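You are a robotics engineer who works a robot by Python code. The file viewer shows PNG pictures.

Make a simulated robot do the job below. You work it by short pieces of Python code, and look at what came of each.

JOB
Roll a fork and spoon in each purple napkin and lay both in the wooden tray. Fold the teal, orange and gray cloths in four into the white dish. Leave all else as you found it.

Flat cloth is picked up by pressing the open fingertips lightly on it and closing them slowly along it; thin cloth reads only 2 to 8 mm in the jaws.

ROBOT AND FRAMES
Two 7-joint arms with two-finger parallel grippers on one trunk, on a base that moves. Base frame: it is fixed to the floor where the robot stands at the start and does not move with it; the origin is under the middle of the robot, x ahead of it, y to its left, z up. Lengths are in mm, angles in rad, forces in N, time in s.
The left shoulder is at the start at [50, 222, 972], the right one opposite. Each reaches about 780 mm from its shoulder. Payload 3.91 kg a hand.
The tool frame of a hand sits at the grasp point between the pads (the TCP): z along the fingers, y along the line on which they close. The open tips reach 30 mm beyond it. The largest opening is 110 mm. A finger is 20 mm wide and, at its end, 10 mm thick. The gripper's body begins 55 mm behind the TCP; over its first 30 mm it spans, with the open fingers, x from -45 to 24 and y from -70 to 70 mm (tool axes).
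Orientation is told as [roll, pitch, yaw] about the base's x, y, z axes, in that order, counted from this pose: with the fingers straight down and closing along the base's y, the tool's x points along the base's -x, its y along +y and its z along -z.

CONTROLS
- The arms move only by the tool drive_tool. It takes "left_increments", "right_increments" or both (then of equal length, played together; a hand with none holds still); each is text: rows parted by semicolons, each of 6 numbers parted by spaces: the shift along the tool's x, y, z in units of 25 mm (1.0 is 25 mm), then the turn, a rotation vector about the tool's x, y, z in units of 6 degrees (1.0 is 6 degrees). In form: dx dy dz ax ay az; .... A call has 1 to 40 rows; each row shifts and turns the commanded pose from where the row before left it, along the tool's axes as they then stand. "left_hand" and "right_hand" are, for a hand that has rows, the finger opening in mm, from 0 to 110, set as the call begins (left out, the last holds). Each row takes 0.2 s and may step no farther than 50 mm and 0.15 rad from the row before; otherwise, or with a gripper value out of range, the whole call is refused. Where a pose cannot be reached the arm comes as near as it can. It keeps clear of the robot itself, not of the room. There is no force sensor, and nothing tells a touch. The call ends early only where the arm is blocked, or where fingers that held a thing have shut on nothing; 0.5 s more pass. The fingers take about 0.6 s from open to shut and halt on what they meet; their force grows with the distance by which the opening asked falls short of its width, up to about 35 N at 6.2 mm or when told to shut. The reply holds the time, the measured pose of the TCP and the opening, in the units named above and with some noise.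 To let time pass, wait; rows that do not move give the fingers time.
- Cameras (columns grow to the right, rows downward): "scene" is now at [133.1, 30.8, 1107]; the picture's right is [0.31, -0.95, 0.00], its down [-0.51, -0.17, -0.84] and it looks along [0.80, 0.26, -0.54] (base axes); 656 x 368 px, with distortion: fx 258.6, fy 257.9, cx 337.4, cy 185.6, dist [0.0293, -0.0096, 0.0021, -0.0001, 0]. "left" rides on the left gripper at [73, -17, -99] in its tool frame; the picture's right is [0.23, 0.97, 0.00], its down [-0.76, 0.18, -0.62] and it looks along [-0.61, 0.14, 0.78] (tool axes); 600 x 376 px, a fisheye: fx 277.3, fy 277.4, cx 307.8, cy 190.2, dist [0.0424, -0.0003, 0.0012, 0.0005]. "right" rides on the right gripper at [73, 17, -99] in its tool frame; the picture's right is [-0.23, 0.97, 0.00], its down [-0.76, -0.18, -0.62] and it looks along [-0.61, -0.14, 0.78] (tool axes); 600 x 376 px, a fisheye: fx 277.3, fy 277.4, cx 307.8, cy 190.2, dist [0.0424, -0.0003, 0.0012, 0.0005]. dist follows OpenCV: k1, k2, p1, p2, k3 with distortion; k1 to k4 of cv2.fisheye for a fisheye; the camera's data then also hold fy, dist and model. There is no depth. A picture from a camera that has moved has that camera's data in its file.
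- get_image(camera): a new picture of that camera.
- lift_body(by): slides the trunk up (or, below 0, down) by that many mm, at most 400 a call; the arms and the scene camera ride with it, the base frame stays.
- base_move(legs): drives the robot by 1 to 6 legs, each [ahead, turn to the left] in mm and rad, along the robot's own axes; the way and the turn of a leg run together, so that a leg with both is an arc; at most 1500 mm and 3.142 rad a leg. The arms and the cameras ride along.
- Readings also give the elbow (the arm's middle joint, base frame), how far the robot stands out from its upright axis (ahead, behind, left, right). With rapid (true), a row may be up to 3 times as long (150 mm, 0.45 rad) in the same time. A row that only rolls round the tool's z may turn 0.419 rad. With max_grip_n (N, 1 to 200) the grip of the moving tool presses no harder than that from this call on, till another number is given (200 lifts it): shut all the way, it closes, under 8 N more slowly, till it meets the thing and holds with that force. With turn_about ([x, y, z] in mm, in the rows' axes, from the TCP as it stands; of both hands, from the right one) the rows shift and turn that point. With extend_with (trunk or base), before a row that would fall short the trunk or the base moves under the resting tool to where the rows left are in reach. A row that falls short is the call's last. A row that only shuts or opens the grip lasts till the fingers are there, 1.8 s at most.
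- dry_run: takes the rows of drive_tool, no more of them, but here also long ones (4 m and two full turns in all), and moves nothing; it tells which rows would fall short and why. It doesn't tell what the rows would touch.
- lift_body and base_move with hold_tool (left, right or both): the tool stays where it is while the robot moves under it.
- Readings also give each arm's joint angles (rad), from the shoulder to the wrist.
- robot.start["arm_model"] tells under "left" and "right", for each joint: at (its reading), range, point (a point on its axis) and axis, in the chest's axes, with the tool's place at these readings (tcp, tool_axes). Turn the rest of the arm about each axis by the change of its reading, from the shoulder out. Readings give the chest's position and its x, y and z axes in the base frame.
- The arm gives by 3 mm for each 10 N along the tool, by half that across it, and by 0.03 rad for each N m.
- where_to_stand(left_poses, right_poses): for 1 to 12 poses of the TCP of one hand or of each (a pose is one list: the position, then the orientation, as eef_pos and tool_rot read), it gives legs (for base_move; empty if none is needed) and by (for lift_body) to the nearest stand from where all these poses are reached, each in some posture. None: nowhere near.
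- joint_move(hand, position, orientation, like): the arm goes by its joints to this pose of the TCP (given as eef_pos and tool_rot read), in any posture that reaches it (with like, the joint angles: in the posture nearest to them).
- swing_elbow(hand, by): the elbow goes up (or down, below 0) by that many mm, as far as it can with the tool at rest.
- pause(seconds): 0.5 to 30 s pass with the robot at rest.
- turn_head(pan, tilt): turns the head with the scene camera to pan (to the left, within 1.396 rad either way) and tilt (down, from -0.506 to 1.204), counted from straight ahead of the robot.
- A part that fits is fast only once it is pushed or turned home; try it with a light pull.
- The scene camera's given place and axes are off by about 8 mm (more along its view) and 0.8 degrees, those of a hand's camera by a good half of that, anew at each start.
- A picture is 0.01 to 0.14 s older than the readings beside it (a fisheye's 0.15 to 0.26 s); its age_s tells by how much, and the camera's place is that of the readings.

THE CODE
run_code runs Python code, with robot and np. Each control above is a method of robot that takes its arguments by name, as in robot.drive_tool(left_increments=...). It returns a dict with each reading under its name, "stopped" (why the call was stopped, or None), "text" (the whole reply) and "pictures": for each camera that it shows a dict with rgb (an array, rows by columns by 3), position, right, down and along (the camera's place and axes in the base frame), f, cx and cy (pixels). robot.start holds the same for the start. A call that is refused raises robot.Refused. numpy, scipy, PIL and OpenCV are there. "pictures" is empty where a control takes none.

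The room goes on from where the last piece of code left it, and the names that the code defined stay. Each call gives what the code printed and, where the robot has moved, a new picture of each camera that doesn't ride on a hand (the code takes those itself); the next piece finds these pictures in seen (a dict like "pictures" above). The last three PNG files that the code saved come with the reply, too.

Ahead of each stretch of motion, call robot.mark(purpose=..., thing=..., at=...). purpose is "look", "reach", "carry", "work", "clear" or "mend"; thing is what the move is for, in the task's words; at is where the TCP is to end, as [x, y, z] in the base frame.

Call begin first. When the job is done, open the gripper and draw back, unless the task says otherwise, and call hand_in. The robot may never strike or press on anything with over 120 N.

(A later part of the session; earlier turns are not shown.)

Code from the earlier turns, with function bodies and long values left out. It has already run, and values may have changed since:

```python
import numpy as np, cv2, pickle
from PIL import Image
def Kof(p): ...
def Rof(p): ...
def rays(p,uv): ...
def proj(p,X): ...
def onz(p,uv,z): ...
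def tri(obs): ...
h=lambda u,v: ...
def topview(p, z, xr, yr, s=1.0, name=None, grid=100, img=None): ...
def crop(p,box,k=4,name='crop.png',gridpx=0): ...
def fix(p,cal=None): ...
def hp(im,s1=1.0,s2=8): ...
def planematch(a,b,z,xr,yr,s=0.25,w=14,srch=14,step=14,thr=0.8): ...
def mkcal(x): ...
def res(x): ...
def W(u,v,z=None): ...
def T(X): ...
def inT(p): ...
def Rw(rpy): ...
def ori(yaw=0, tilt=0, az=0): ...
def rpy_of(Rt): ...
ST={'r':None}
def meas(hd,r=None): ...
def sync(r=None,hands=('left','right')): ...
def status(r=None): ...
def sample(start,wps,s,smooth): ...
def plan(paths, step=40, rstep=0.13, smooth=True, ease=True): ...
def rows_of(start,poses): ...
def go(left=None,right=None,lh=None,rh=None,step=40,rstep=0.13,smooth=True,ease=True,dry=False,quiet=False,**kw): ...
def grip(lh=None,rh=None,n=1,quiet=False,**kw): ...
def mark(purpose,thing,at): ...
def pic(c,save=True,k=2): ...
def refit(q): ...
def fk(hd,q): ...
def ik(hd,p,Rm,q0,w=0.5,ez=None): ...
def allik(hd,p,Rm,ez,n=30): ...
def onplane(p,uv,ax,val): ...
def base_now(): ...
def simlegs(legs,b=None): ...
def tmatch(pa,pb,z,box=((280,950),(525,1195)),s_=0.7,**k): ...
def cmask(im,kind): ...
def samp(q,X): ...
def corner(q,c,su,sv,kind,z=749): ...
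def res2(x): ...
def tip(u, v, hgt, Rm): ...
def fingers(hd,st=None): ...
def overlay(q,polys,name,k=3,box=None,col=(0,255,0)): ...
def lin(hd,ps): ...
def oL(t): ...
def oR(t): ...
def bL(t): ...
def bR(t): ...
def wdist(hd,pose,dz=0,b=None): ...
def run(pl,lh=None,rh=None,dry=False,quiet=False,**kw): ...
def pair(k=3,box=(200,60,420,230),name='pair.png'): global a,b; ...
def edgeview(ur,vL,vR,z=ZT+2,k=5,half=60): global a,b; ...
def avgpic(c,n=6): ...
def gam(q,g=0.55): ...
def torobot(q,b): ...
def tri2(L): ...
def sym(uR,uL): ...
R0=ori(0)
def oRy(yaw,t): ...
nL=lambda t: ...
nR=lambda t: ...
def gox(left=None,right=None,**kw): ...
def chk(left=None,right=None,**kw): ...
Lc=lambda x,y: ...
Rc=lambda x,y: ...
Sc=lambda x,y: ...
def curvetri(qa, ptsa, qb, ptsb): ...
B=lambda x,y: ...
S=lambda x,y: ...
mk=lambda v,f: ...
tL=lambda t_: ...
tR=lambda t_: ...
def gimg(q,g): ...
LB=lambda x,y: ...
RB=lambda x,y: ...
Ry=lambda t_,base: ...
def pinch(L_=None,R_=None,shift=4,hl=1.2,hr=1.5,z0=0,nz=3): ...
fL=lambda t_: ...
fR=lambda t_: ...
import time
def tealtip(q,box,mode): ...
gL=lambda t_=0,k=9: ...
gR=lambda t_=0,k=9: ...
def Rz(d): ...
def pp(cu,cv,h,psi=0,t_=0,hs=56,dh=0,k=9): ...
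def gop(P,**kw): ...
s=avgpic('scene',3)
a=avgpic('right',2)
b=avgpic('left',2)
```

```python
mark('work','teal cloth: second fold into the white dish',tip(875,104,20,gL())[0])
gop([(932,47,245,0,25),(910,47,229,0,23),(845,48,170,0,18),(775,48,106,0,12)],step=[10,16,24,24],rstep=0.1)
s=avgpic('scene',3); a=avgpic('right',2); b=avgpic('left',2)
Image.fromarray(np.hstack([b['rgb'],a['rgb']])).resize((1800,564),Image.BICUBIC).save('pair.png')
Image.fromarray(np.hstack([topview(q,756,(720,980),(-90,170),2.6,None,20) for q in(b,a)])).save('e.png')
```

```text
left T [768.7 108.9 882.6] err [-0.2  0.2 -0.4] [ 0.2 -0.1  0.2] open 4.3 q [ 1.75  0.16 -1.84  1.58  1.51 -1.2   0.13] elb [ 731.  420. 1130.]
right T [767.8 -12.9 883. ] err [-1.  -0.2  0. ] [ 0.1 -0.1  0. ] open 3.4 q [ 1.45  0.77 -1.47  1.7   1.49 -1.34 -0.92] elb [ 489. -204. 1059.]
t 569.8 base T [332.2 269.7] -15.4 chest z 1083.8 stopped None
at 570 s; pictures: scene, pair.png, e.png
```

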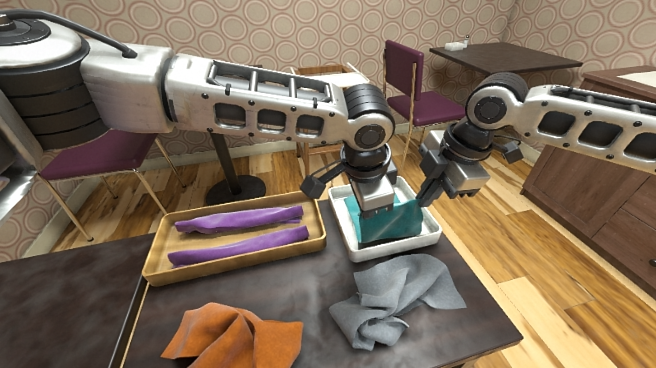

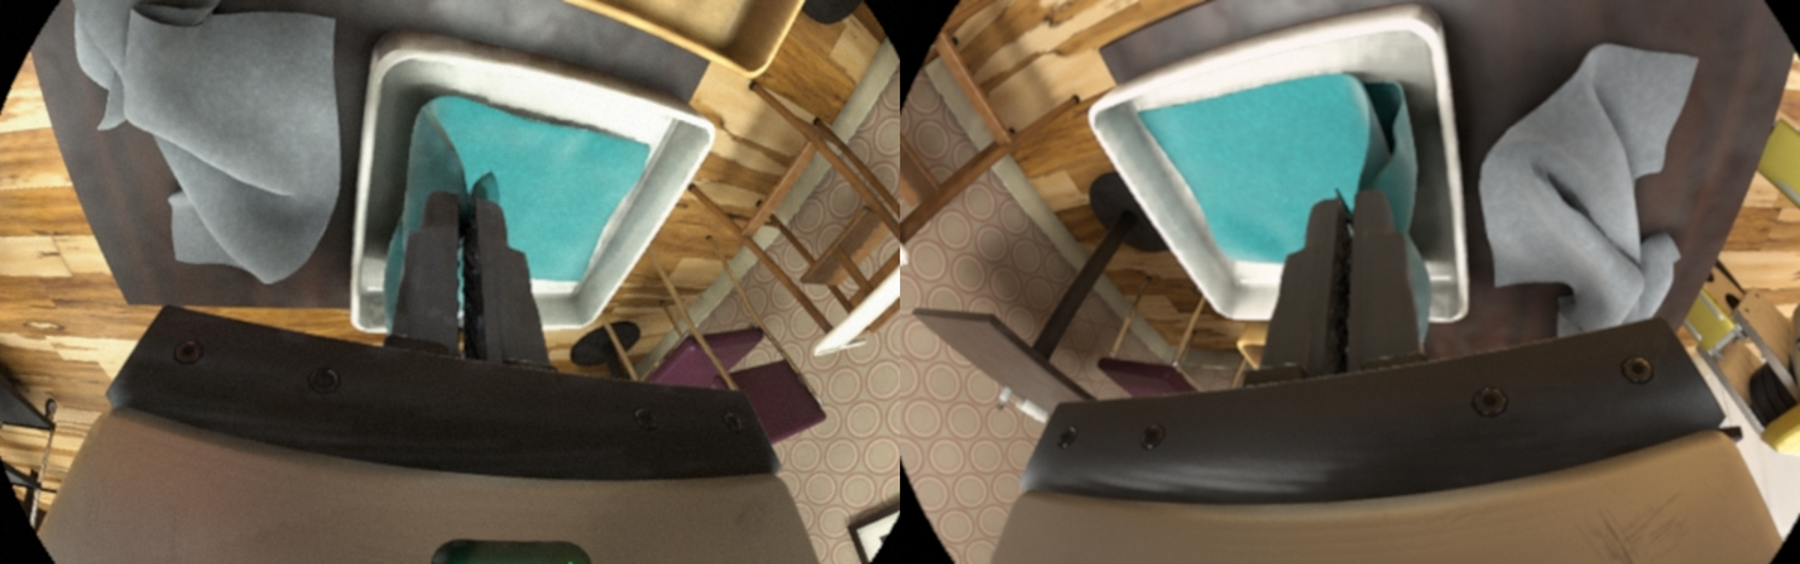

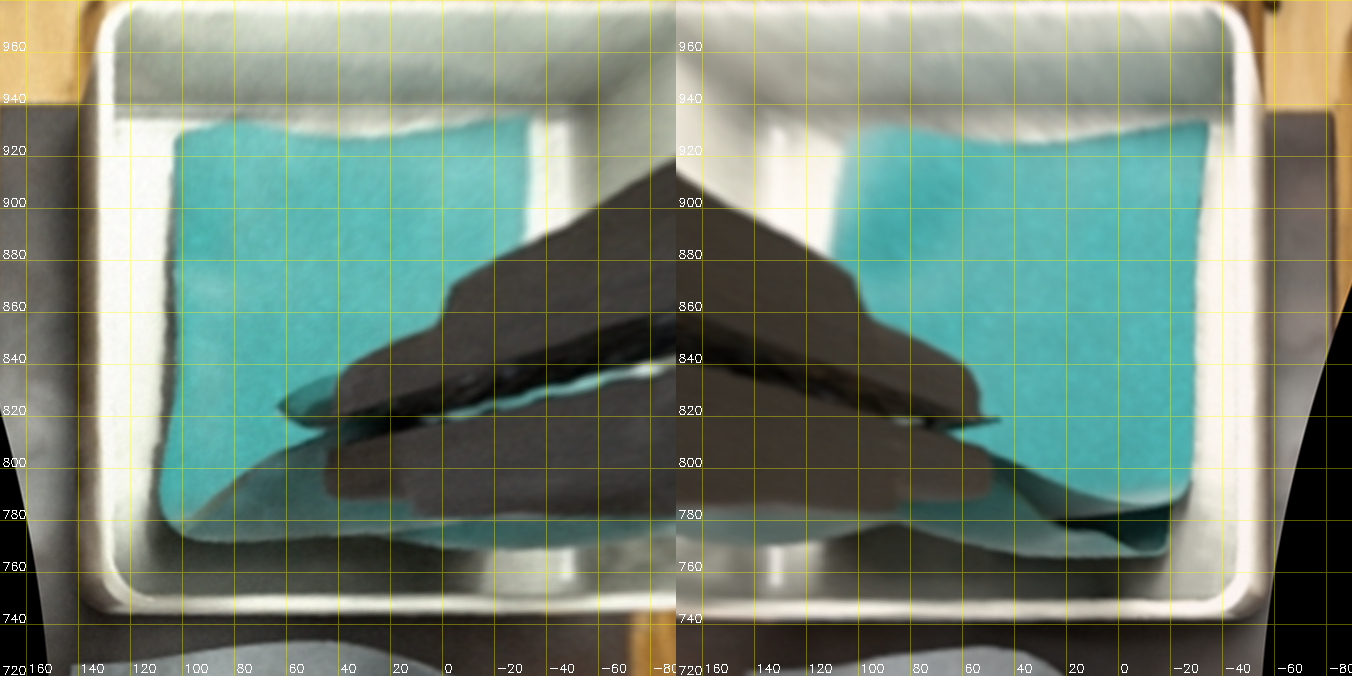

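```python
gop([(808,45,101,0,10),(852,39,74,0,7),(877,35,42,0,5)],step=[20,22,18],rstep=0.1)
s=avgpic('scene',3); a=avgpic('right',2); b=avgpic('left',2)
crop(s,(320,150,450,270),7,'c.png')
pair(2,(100,0,500,300))
Image.fromarray(np.hstack([topview(q,758,(740,960),(-70,150),3,None,20) for q in(b,a)])).save('e.png')
```

```text
left T [874.   95.7 819.5] err [-0.4 -0.  -0. ] [-0.  -0.3  0.1] open 4.2 q [ 1.51  0.02 -1.77  0.9   1.63 -1.19 -0.42] elb [ 723.  376. 1061.]
right T [873.8 -25.6 819.6] err [-0.6  0.1  0.1] [-0.3 -0.2  0.2] open 3.4 q [ 1.39  0.33 -1.47  0.86  1.54 -1.37 -1.34] elb [ 574. -109. 1033.]
t 571.9 base T [332.2 269.7] -15.4 chest z 1083.8 stopped None
at 572 s; pictures: scene, c.png, pair.png, e.png
```

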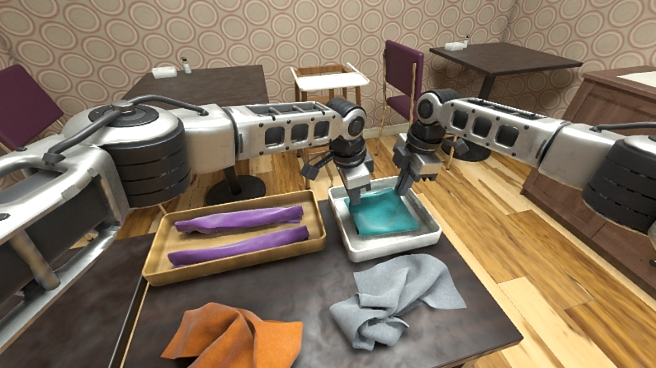

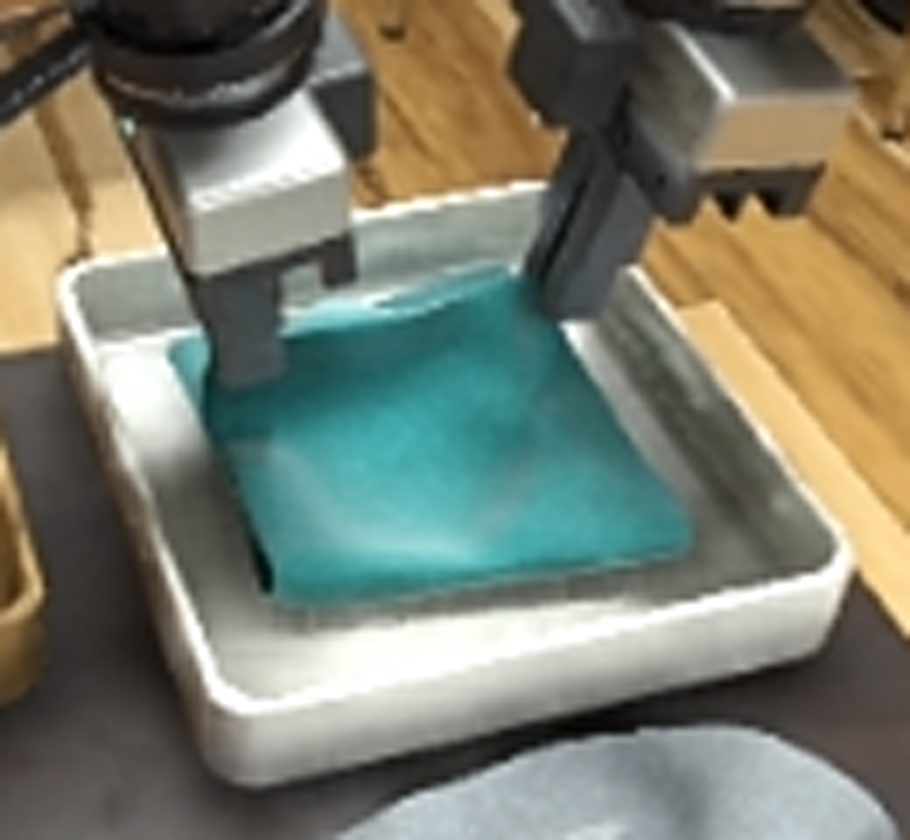

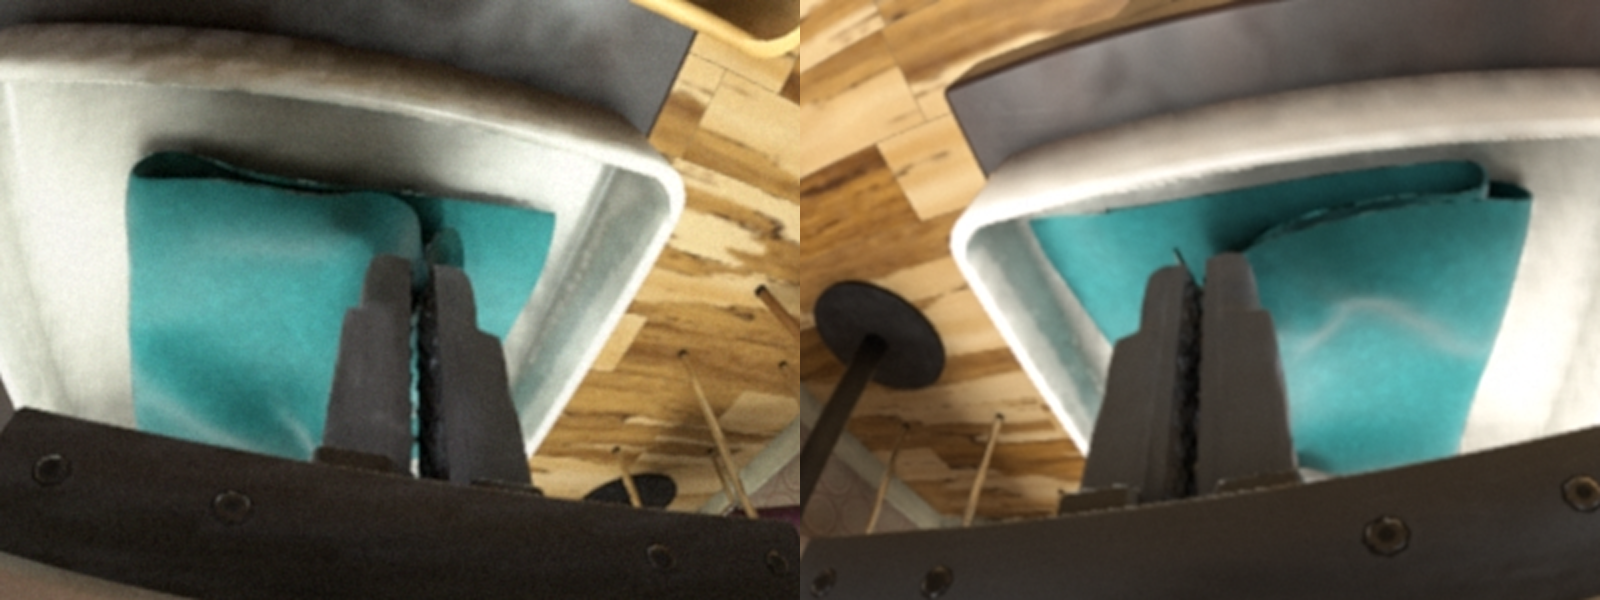

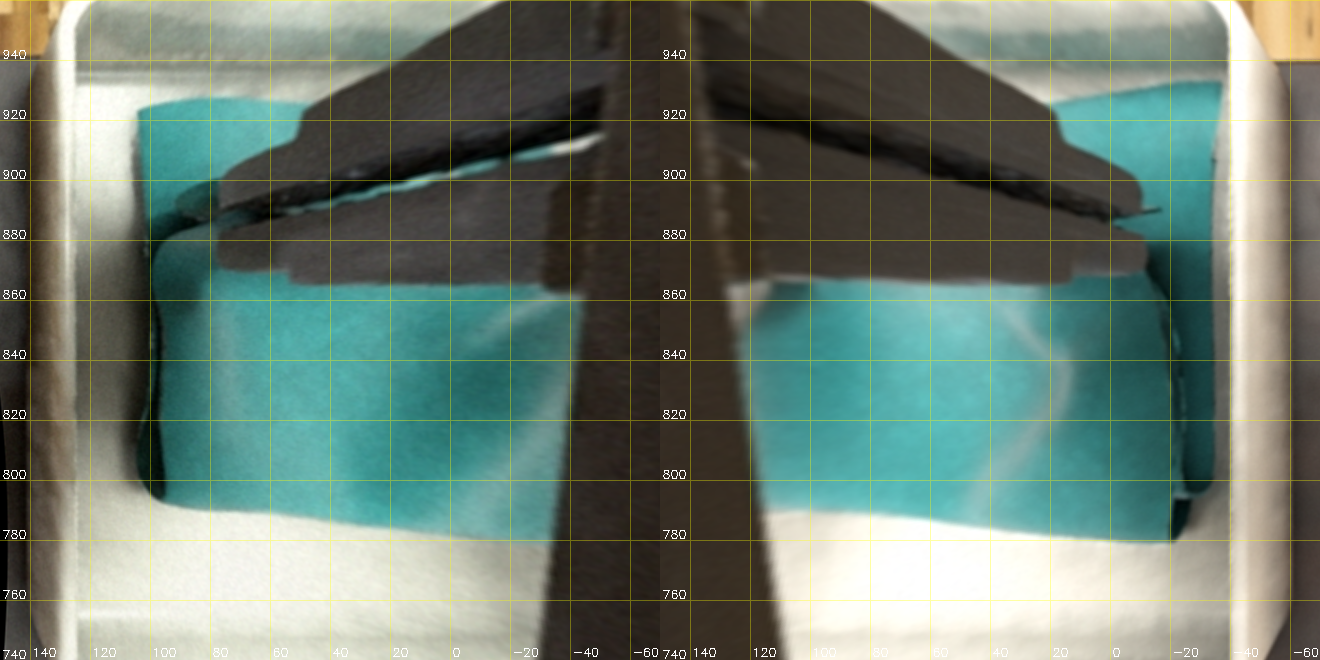

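```python
gop([(882,35,29,0,13),(880,35,20,0,11),(879,35,15,0,5)],step=[10,7,5],rstep=0.08)
pair(2,(100,0,500,300))
```

```text
left T [875.8  95.8 792.8] err [-0.6  0.1  0.3] [-0.2 -0.2  0.1] open 4.2 q [ 1.47 -0.   -1.81  0.84  1.64 -1.14 -0.44] elb [ 721.  370. 1049.]
right T [875.6 -25.6 792.5] err [-0.8  0.1 -0. ] [-0.1 -0.   0.1] open 3.4 q [ 1.34  0.3  -1.46  0.79  1.52 -1.33 -1.38] elb [ 576.  -99. 1020.]
t 573.4 base T [332.2 269.7] -15.4 chest z 1084.4 stopped None
at 573 s; pictures: scene, pair.png
```

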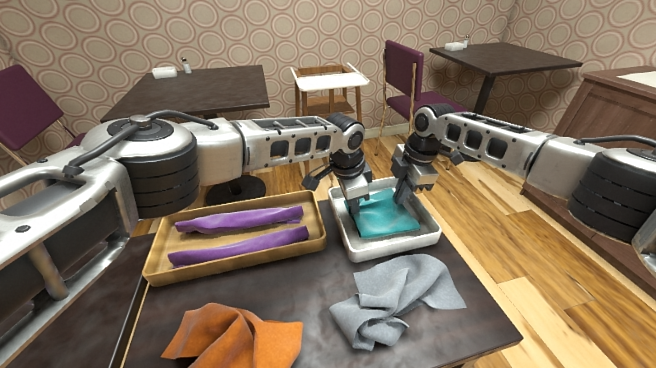

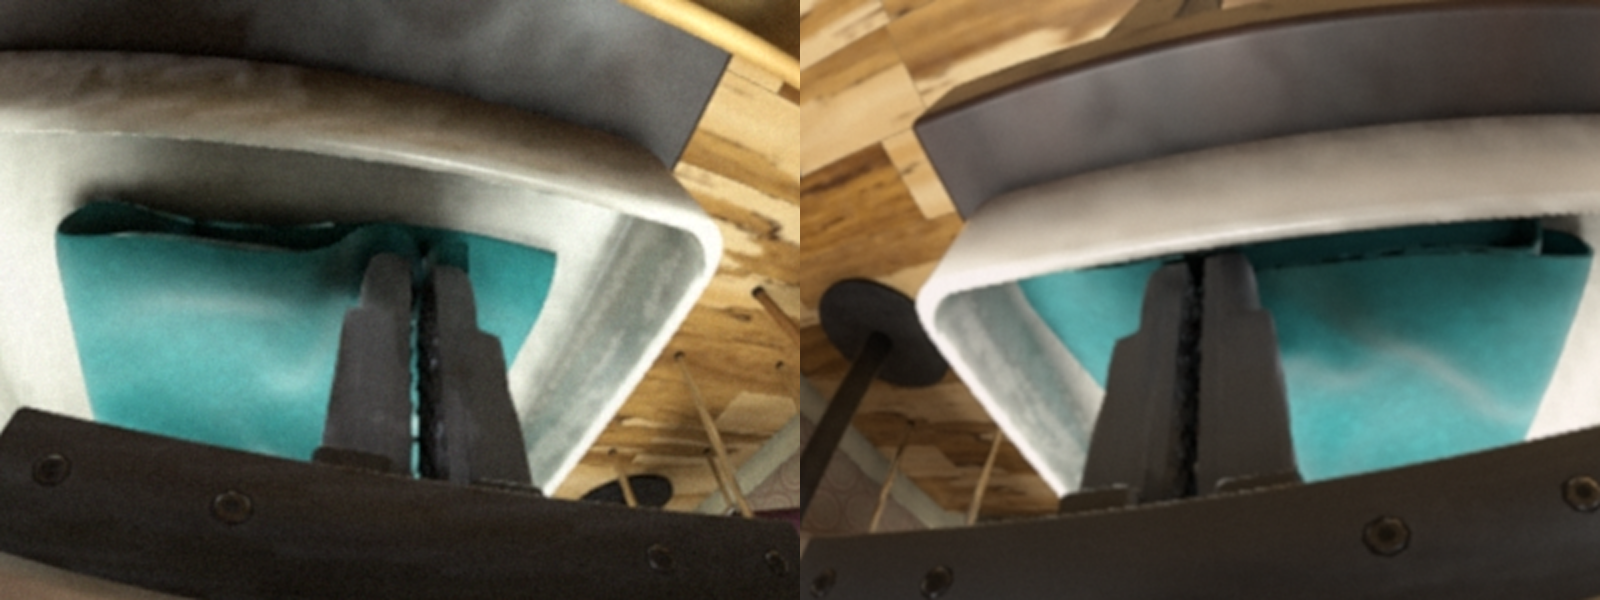

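```python
mark('clear','teal cloth',tip(880,110,110,gL())[0])
def runp(P,**kw):
    Q=[pp(*p) for p in P]; return run({'left':[q[0] for q in Q],'right':[q[1] for q in Q]},**kw)
runp([(885,35,15,0,5),(887,35,15,0,5)],lh=20,rh=20,quiet=True)
runp([(894,35,15,0,5),(897,35,15,0,5)],lh=42,rh=42,quiet=True)
pair(2,(100,0,500,300),'p0.png')
gop([(895,35,55,0,5,58),(850,40,120,0,5,75)],step=[18,32])
s=avgpic('scene',3); a=avgpic('right',2); b=avgpic('left',2)
crop(s,(320,160,450,270),8,'c.png')
pair(2,(100,0,500,300))
```

```text
left T [846.9 120.9 898. ] err [-0.5  1.2  0.5] [-0.3 -0.3  0.1] open 42.2 q [ 1.68  0.18 -1.74  1.23  1.68 -1.28 -0.26] elb [ 735.  422. 1113.]
right T [847.  -39.9 897.4] err [-0.4 -0.2 -0.1] [-0.1 -0.   0.1] open 42.4 q [ 1.5   0.48 -1.44  1.1   1.59 -1.5  -1.24] elb [ 553. -147. 1068.]
t 576.5 base T [332.2 269.7] -15.4 chest z 1084.0 stopped None
at 576 s; pictures: scene, p0.png, c.png, pair.png
```

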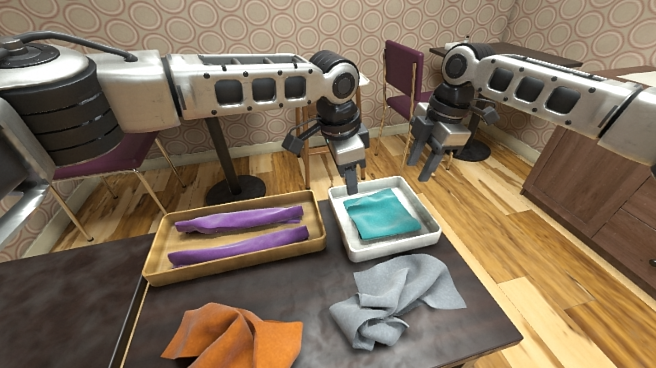

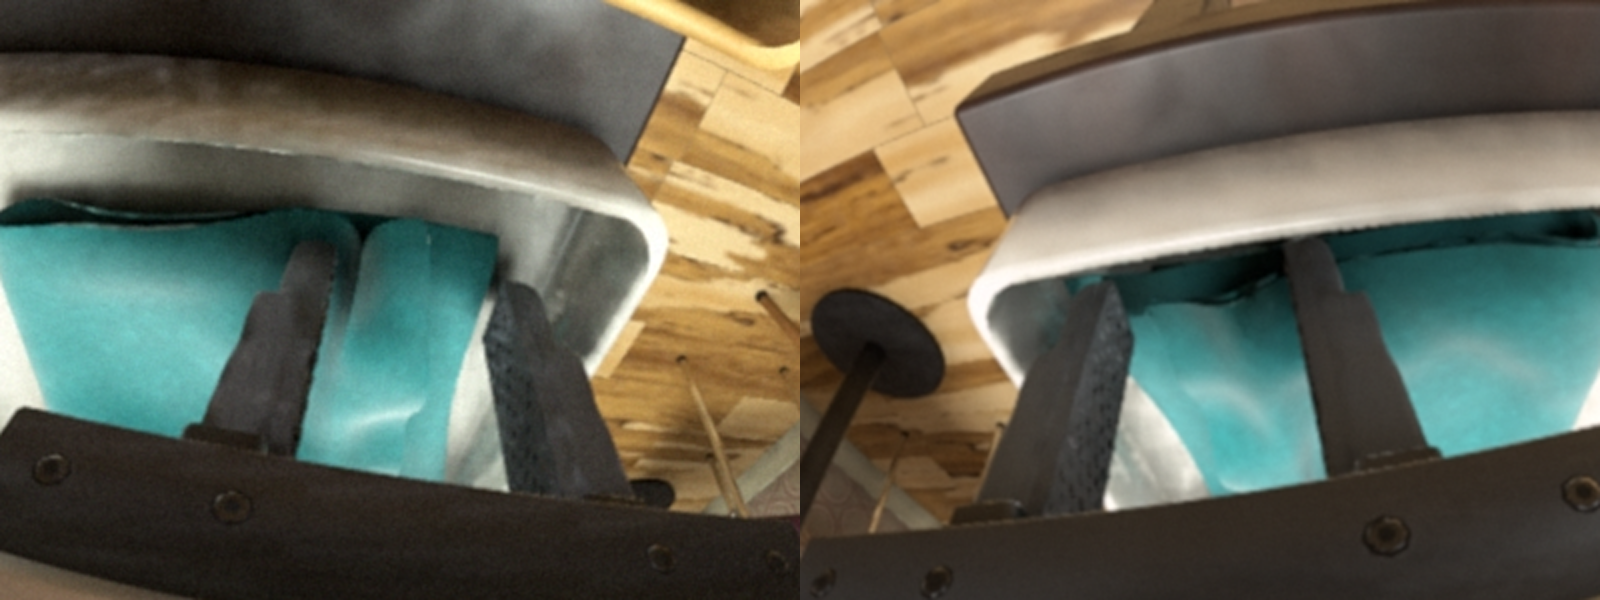

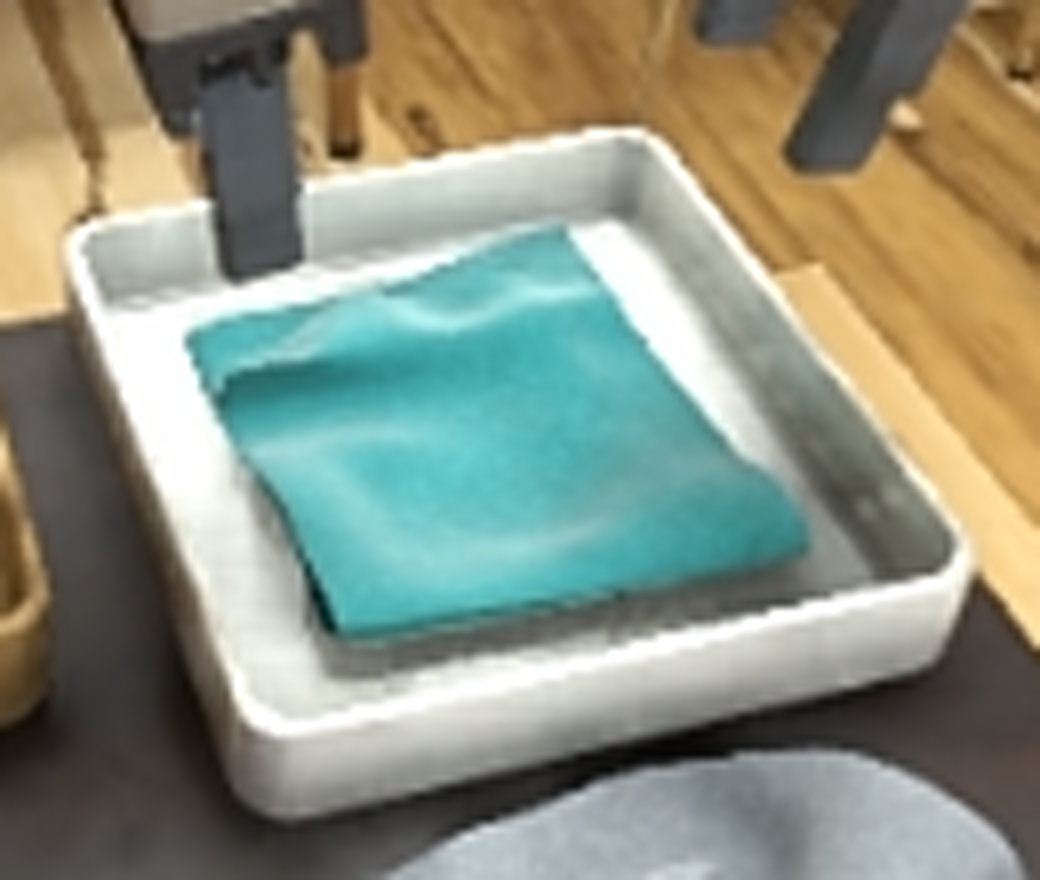

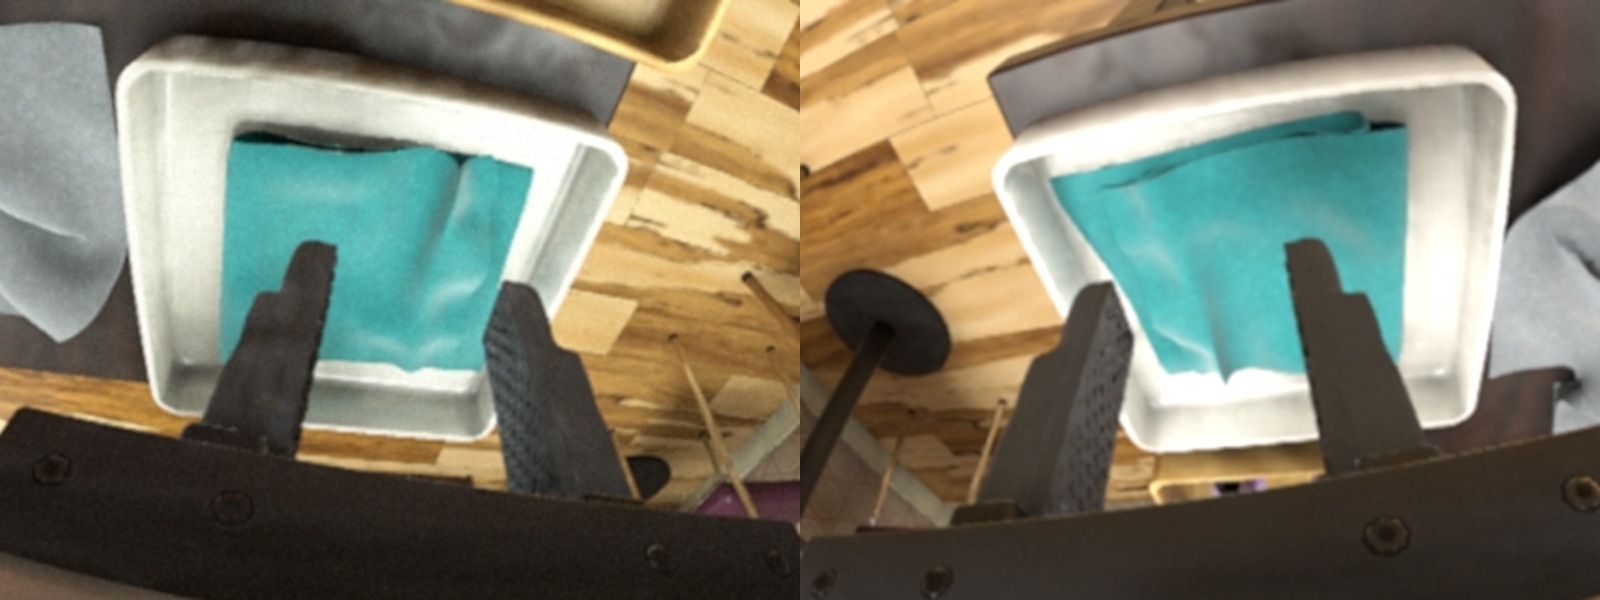

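```python
a=avgpic('right',4); b=avgpic('left',4)
Image.fromarray(np.hstack([topview(q,762,(750,950),(-60,140),3.5,None,20) for q in(b,a)])).save('e.png')
crop(s,(145,285,320,368),7,'c.png')
crop(s,(315,240,480,360),7,'c2.png')
```

```text
at 576 s; pictures: e.png, c.png, c2.png
```

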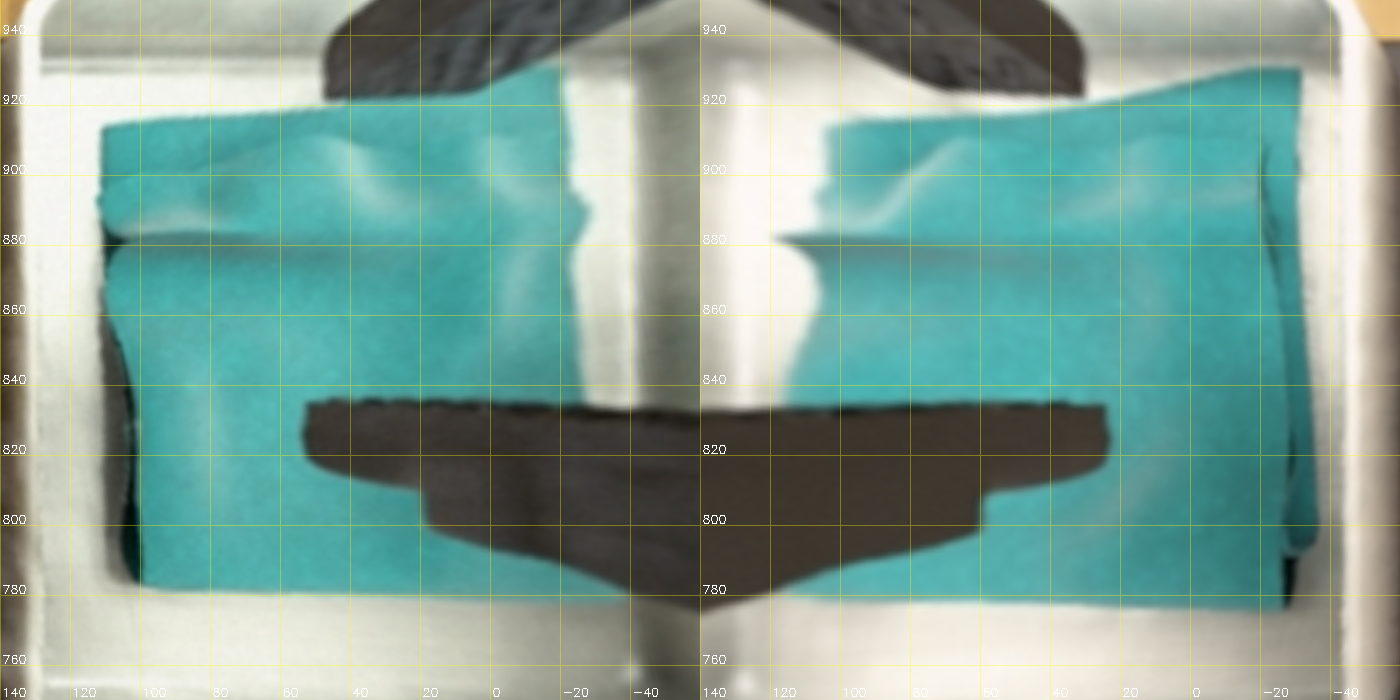

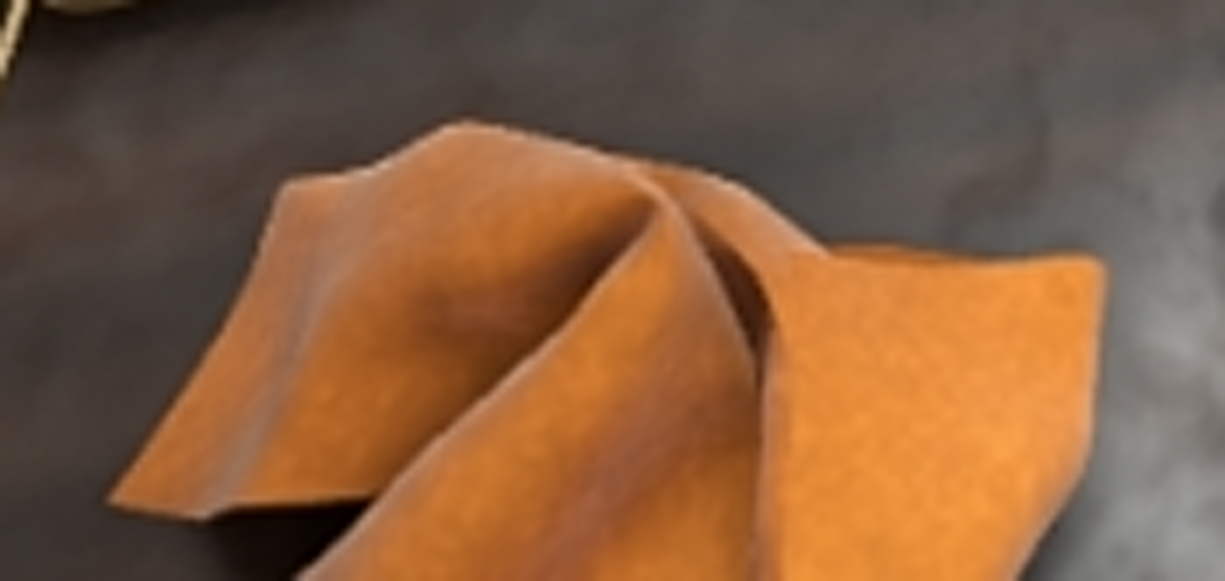

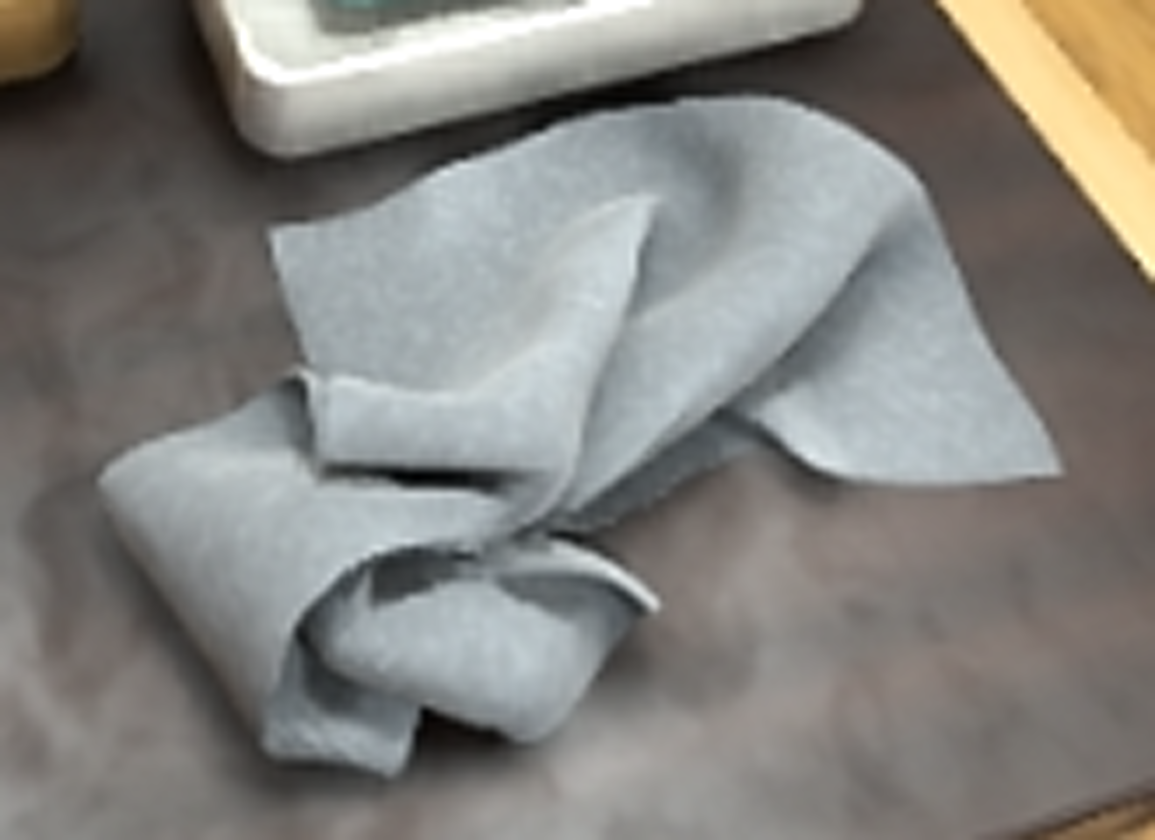

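```python
mark('reach','orange cloth: two corners',tip(600,470,60,R0)[0])
r=robot.base_move(legs=[[0,np.radians(33)-base_now()[2]]]); sync(r)
r=robot.turn_head(pan=0,tilt=0.85); ST['r']=r; status()
s=avgpic('scene',4); a=avgpic('right',3); b=avgpic('left',3)
topview(s,760,(520,780),(220,520),4,'top.png',20)
Image.fromarray(np.hstack([b['rgb'],a['rgb']])).resize((1800,564),Image.BICUBIC).save('pair.png')
```

```text
left T [783.5 557.7 897.5] err [-0.2  0.3  0. ] [0.  0.  0.1] open 42.2 q [ 1.68  0.18 -1.74  1.22  1.68 -1.29 -0.26] elb [ 483.  671. 1112.]
right T [903.9 451.8 897.2] err [-0.2  0.6  0. ] [0. 0. 0.] open 42.4 q [ 1.5   0.48 -1.43  1.1   1.59 -1.5  -1.24] elb [ 791.  160. 1068.]
t 580.3 base T [334.6 268.8] 33.5 chest z 1084.0 stopped None
at 580 s; pictures: scene, top.png, pair.png
```

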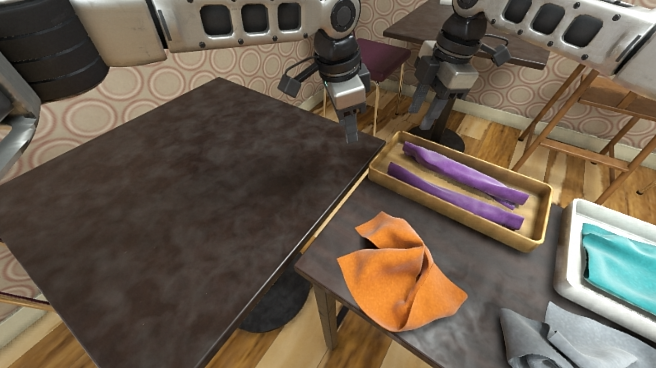

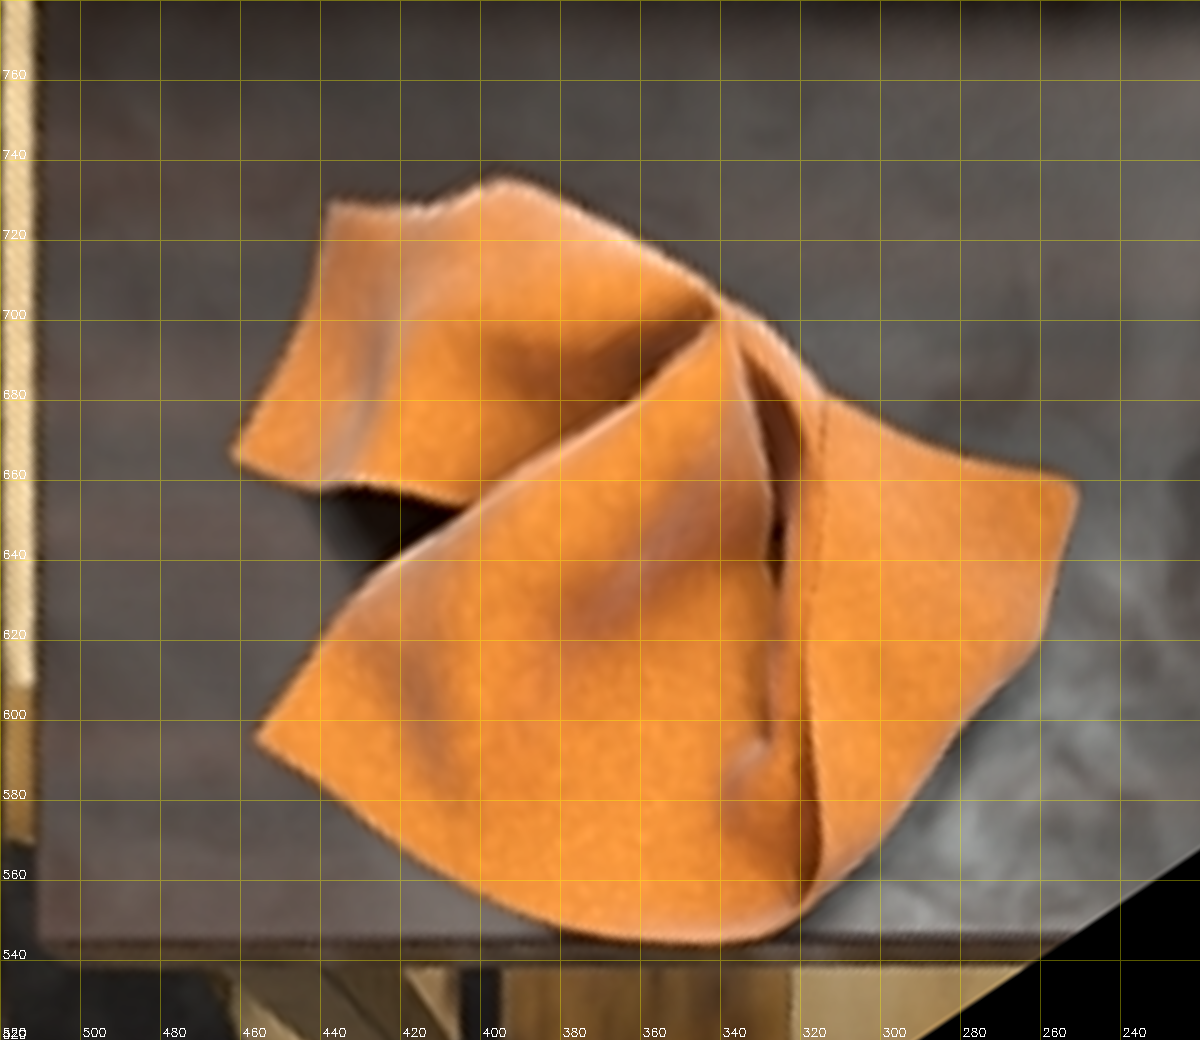

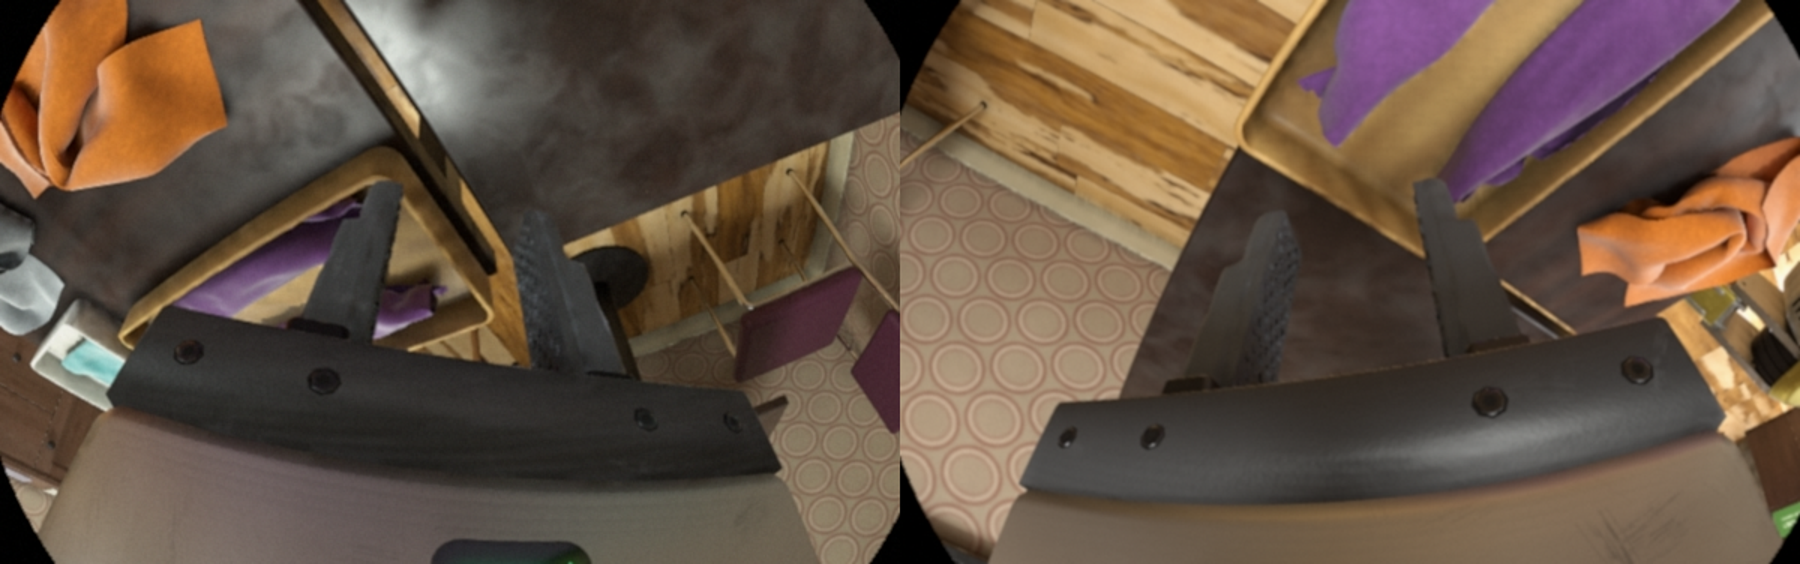

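```python
RA=ori(-35)
gox(left=[tip(680,500,105,ori(-45)),tip(603,428,55,RA)],right=[tip(830,400,130,ori(120)),tip(775,370,115,ori(110))],step=40,lh=40,rh=40)
s=avgpic('scene',3); a=avgpic('right',3); b=avgpic('left',3)
Image.fromarray(np.hstack([b['rgb'],a['rgb']])).resize((1800,564),Image.BICUBIC).save('pair.png')
Image.fromarray(np.hstack([topview(q,745,(540,760),(340,500),3.5,None,20) for q in(b,s,a)])).save('e.png')
```

```text
left T [602.4 427.7 833. ] err [-0.6 -0.3  0. ] [ 0.1 -0.1 -0. ] open 39.2 q [ 1.67  0.19 -1.86  1.97  1.55 -1.28  0.57] elb [ 480.  675. 1105.]
right T [774.9 369.8 893. ] err [-0.1 -0.2  0. ] [-0.1  0.1  0.2] open 39.4 q [ 1.52  0.74 -1.5   1.87  1.54 -1.61 -0.22] elb [ 795.   82. 1071.]
t 582.1 base T [334.6 268.8] 33.5 chest z 1082.5 stopped None
at 582 s; pictures: scene, pair.png, e.png
```

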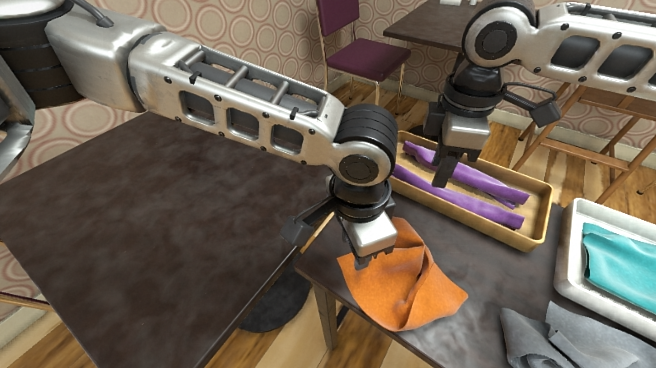

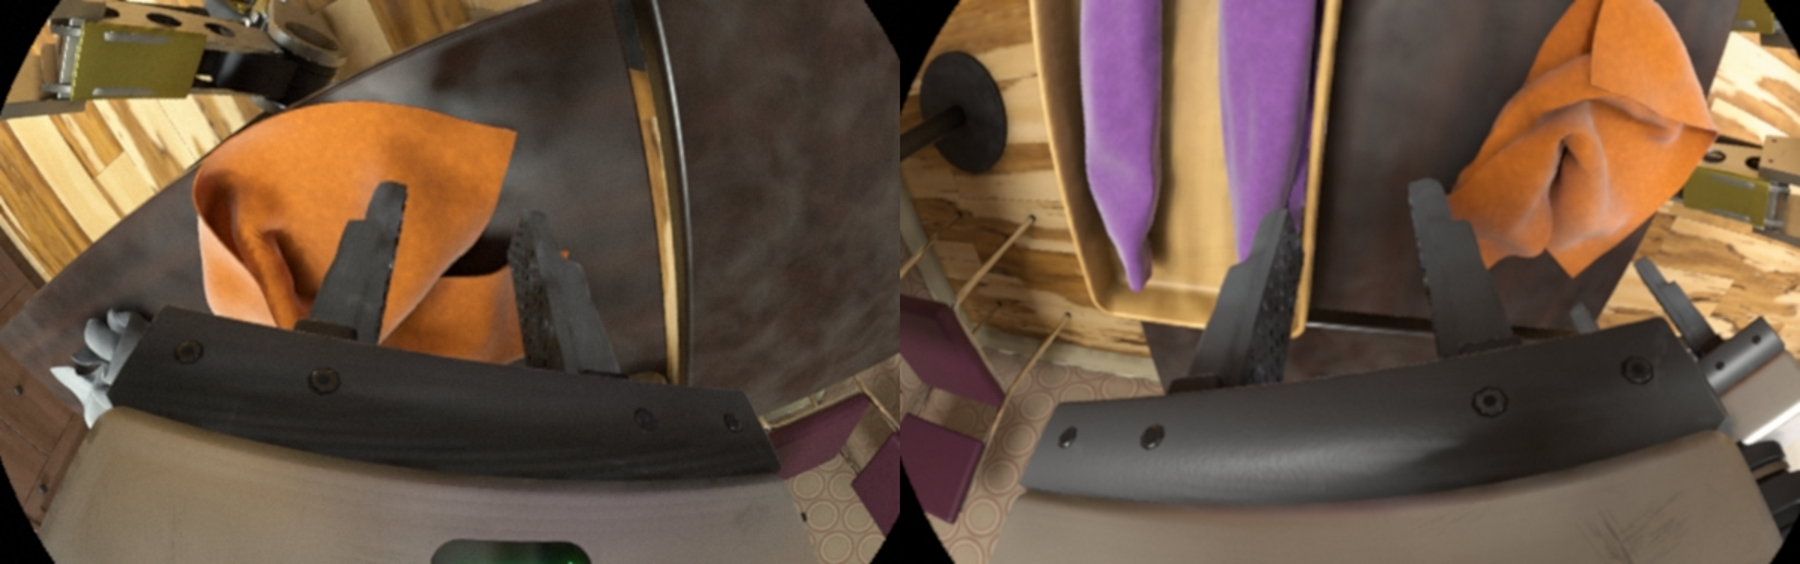

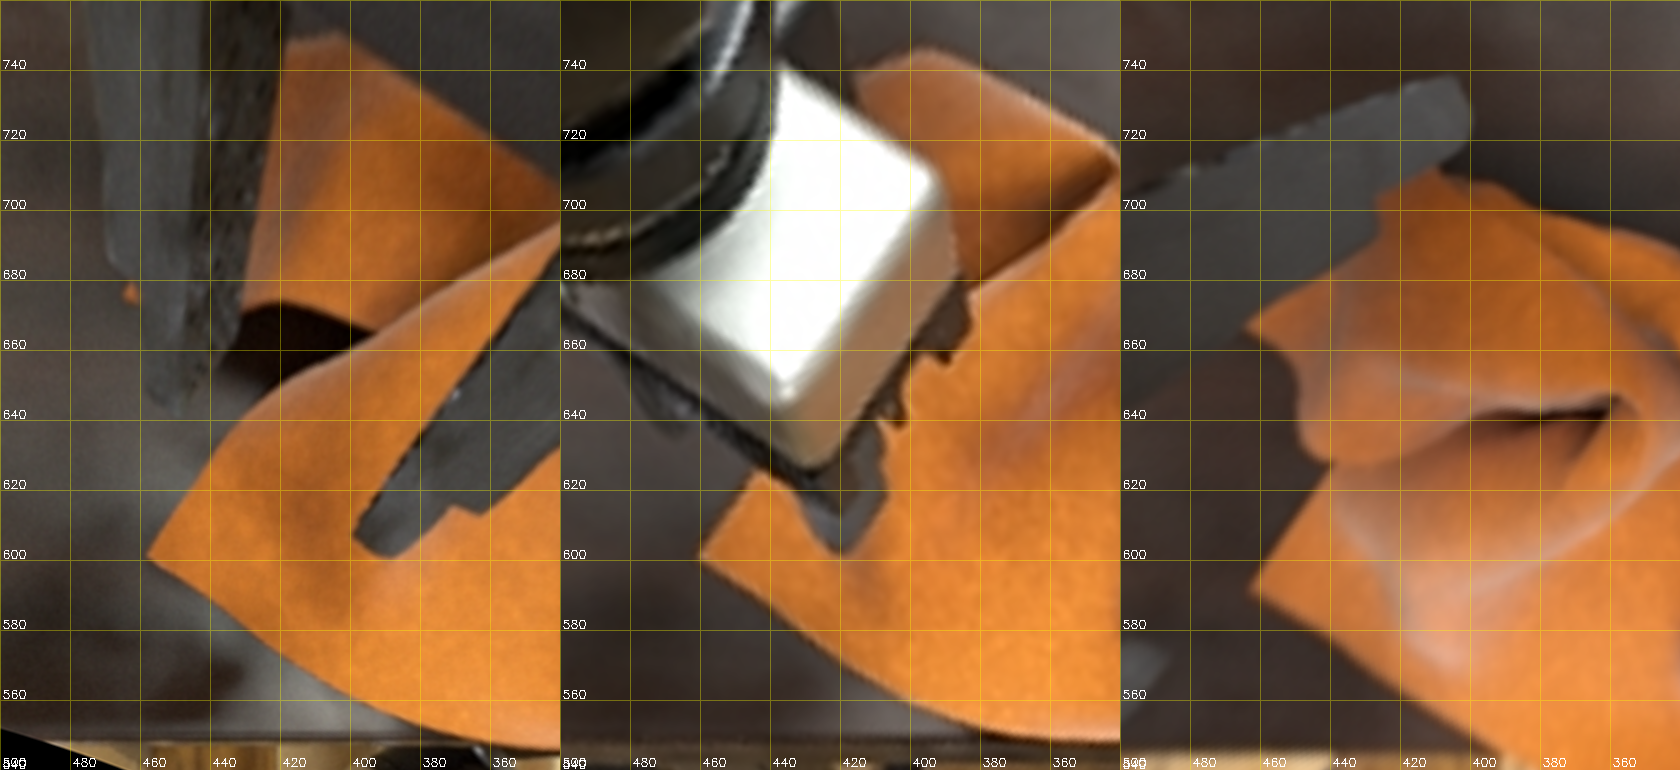

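```python
d=np.array([np.cos(np.radians(-125)),np.sin(np.radians(-125))])
gox(left=[tip(602,427.5,14,RA)],step=20,quiet=True)
pinch(L_=(602,427.5,RA,d),hl=1.5,shift=2,z0=-7,nz=4)
b=pic('left',save=False); crop(b,(180,20,440,240),4,'c.png')
```

```text
left err [ 0.3 -0.1  8.6]
left T [602.3 425.9 781.1] err [1.4 0.  8.6] [ 0.1 -0.1 -0.2] open 7.4 q [ 1.57  0.15 -1.96  1.91  1.43 -1.21  0.58] elb [ 487.  668. 1076.]
right T [774.5 370.2 893.6] err [-0.5  0.2  0.6] [-0.1 -0.   0.2] open 39.4 q [ 1.52  0.74 -1.5   1.87  1.54 -1.61 -0.22] elb [ 794.   83. 1072.]
t 588.5 base T [334.6 268.8] 33.5 chest z 1084.0 stopped None
at 589 s; pictures: scene, c.png
```

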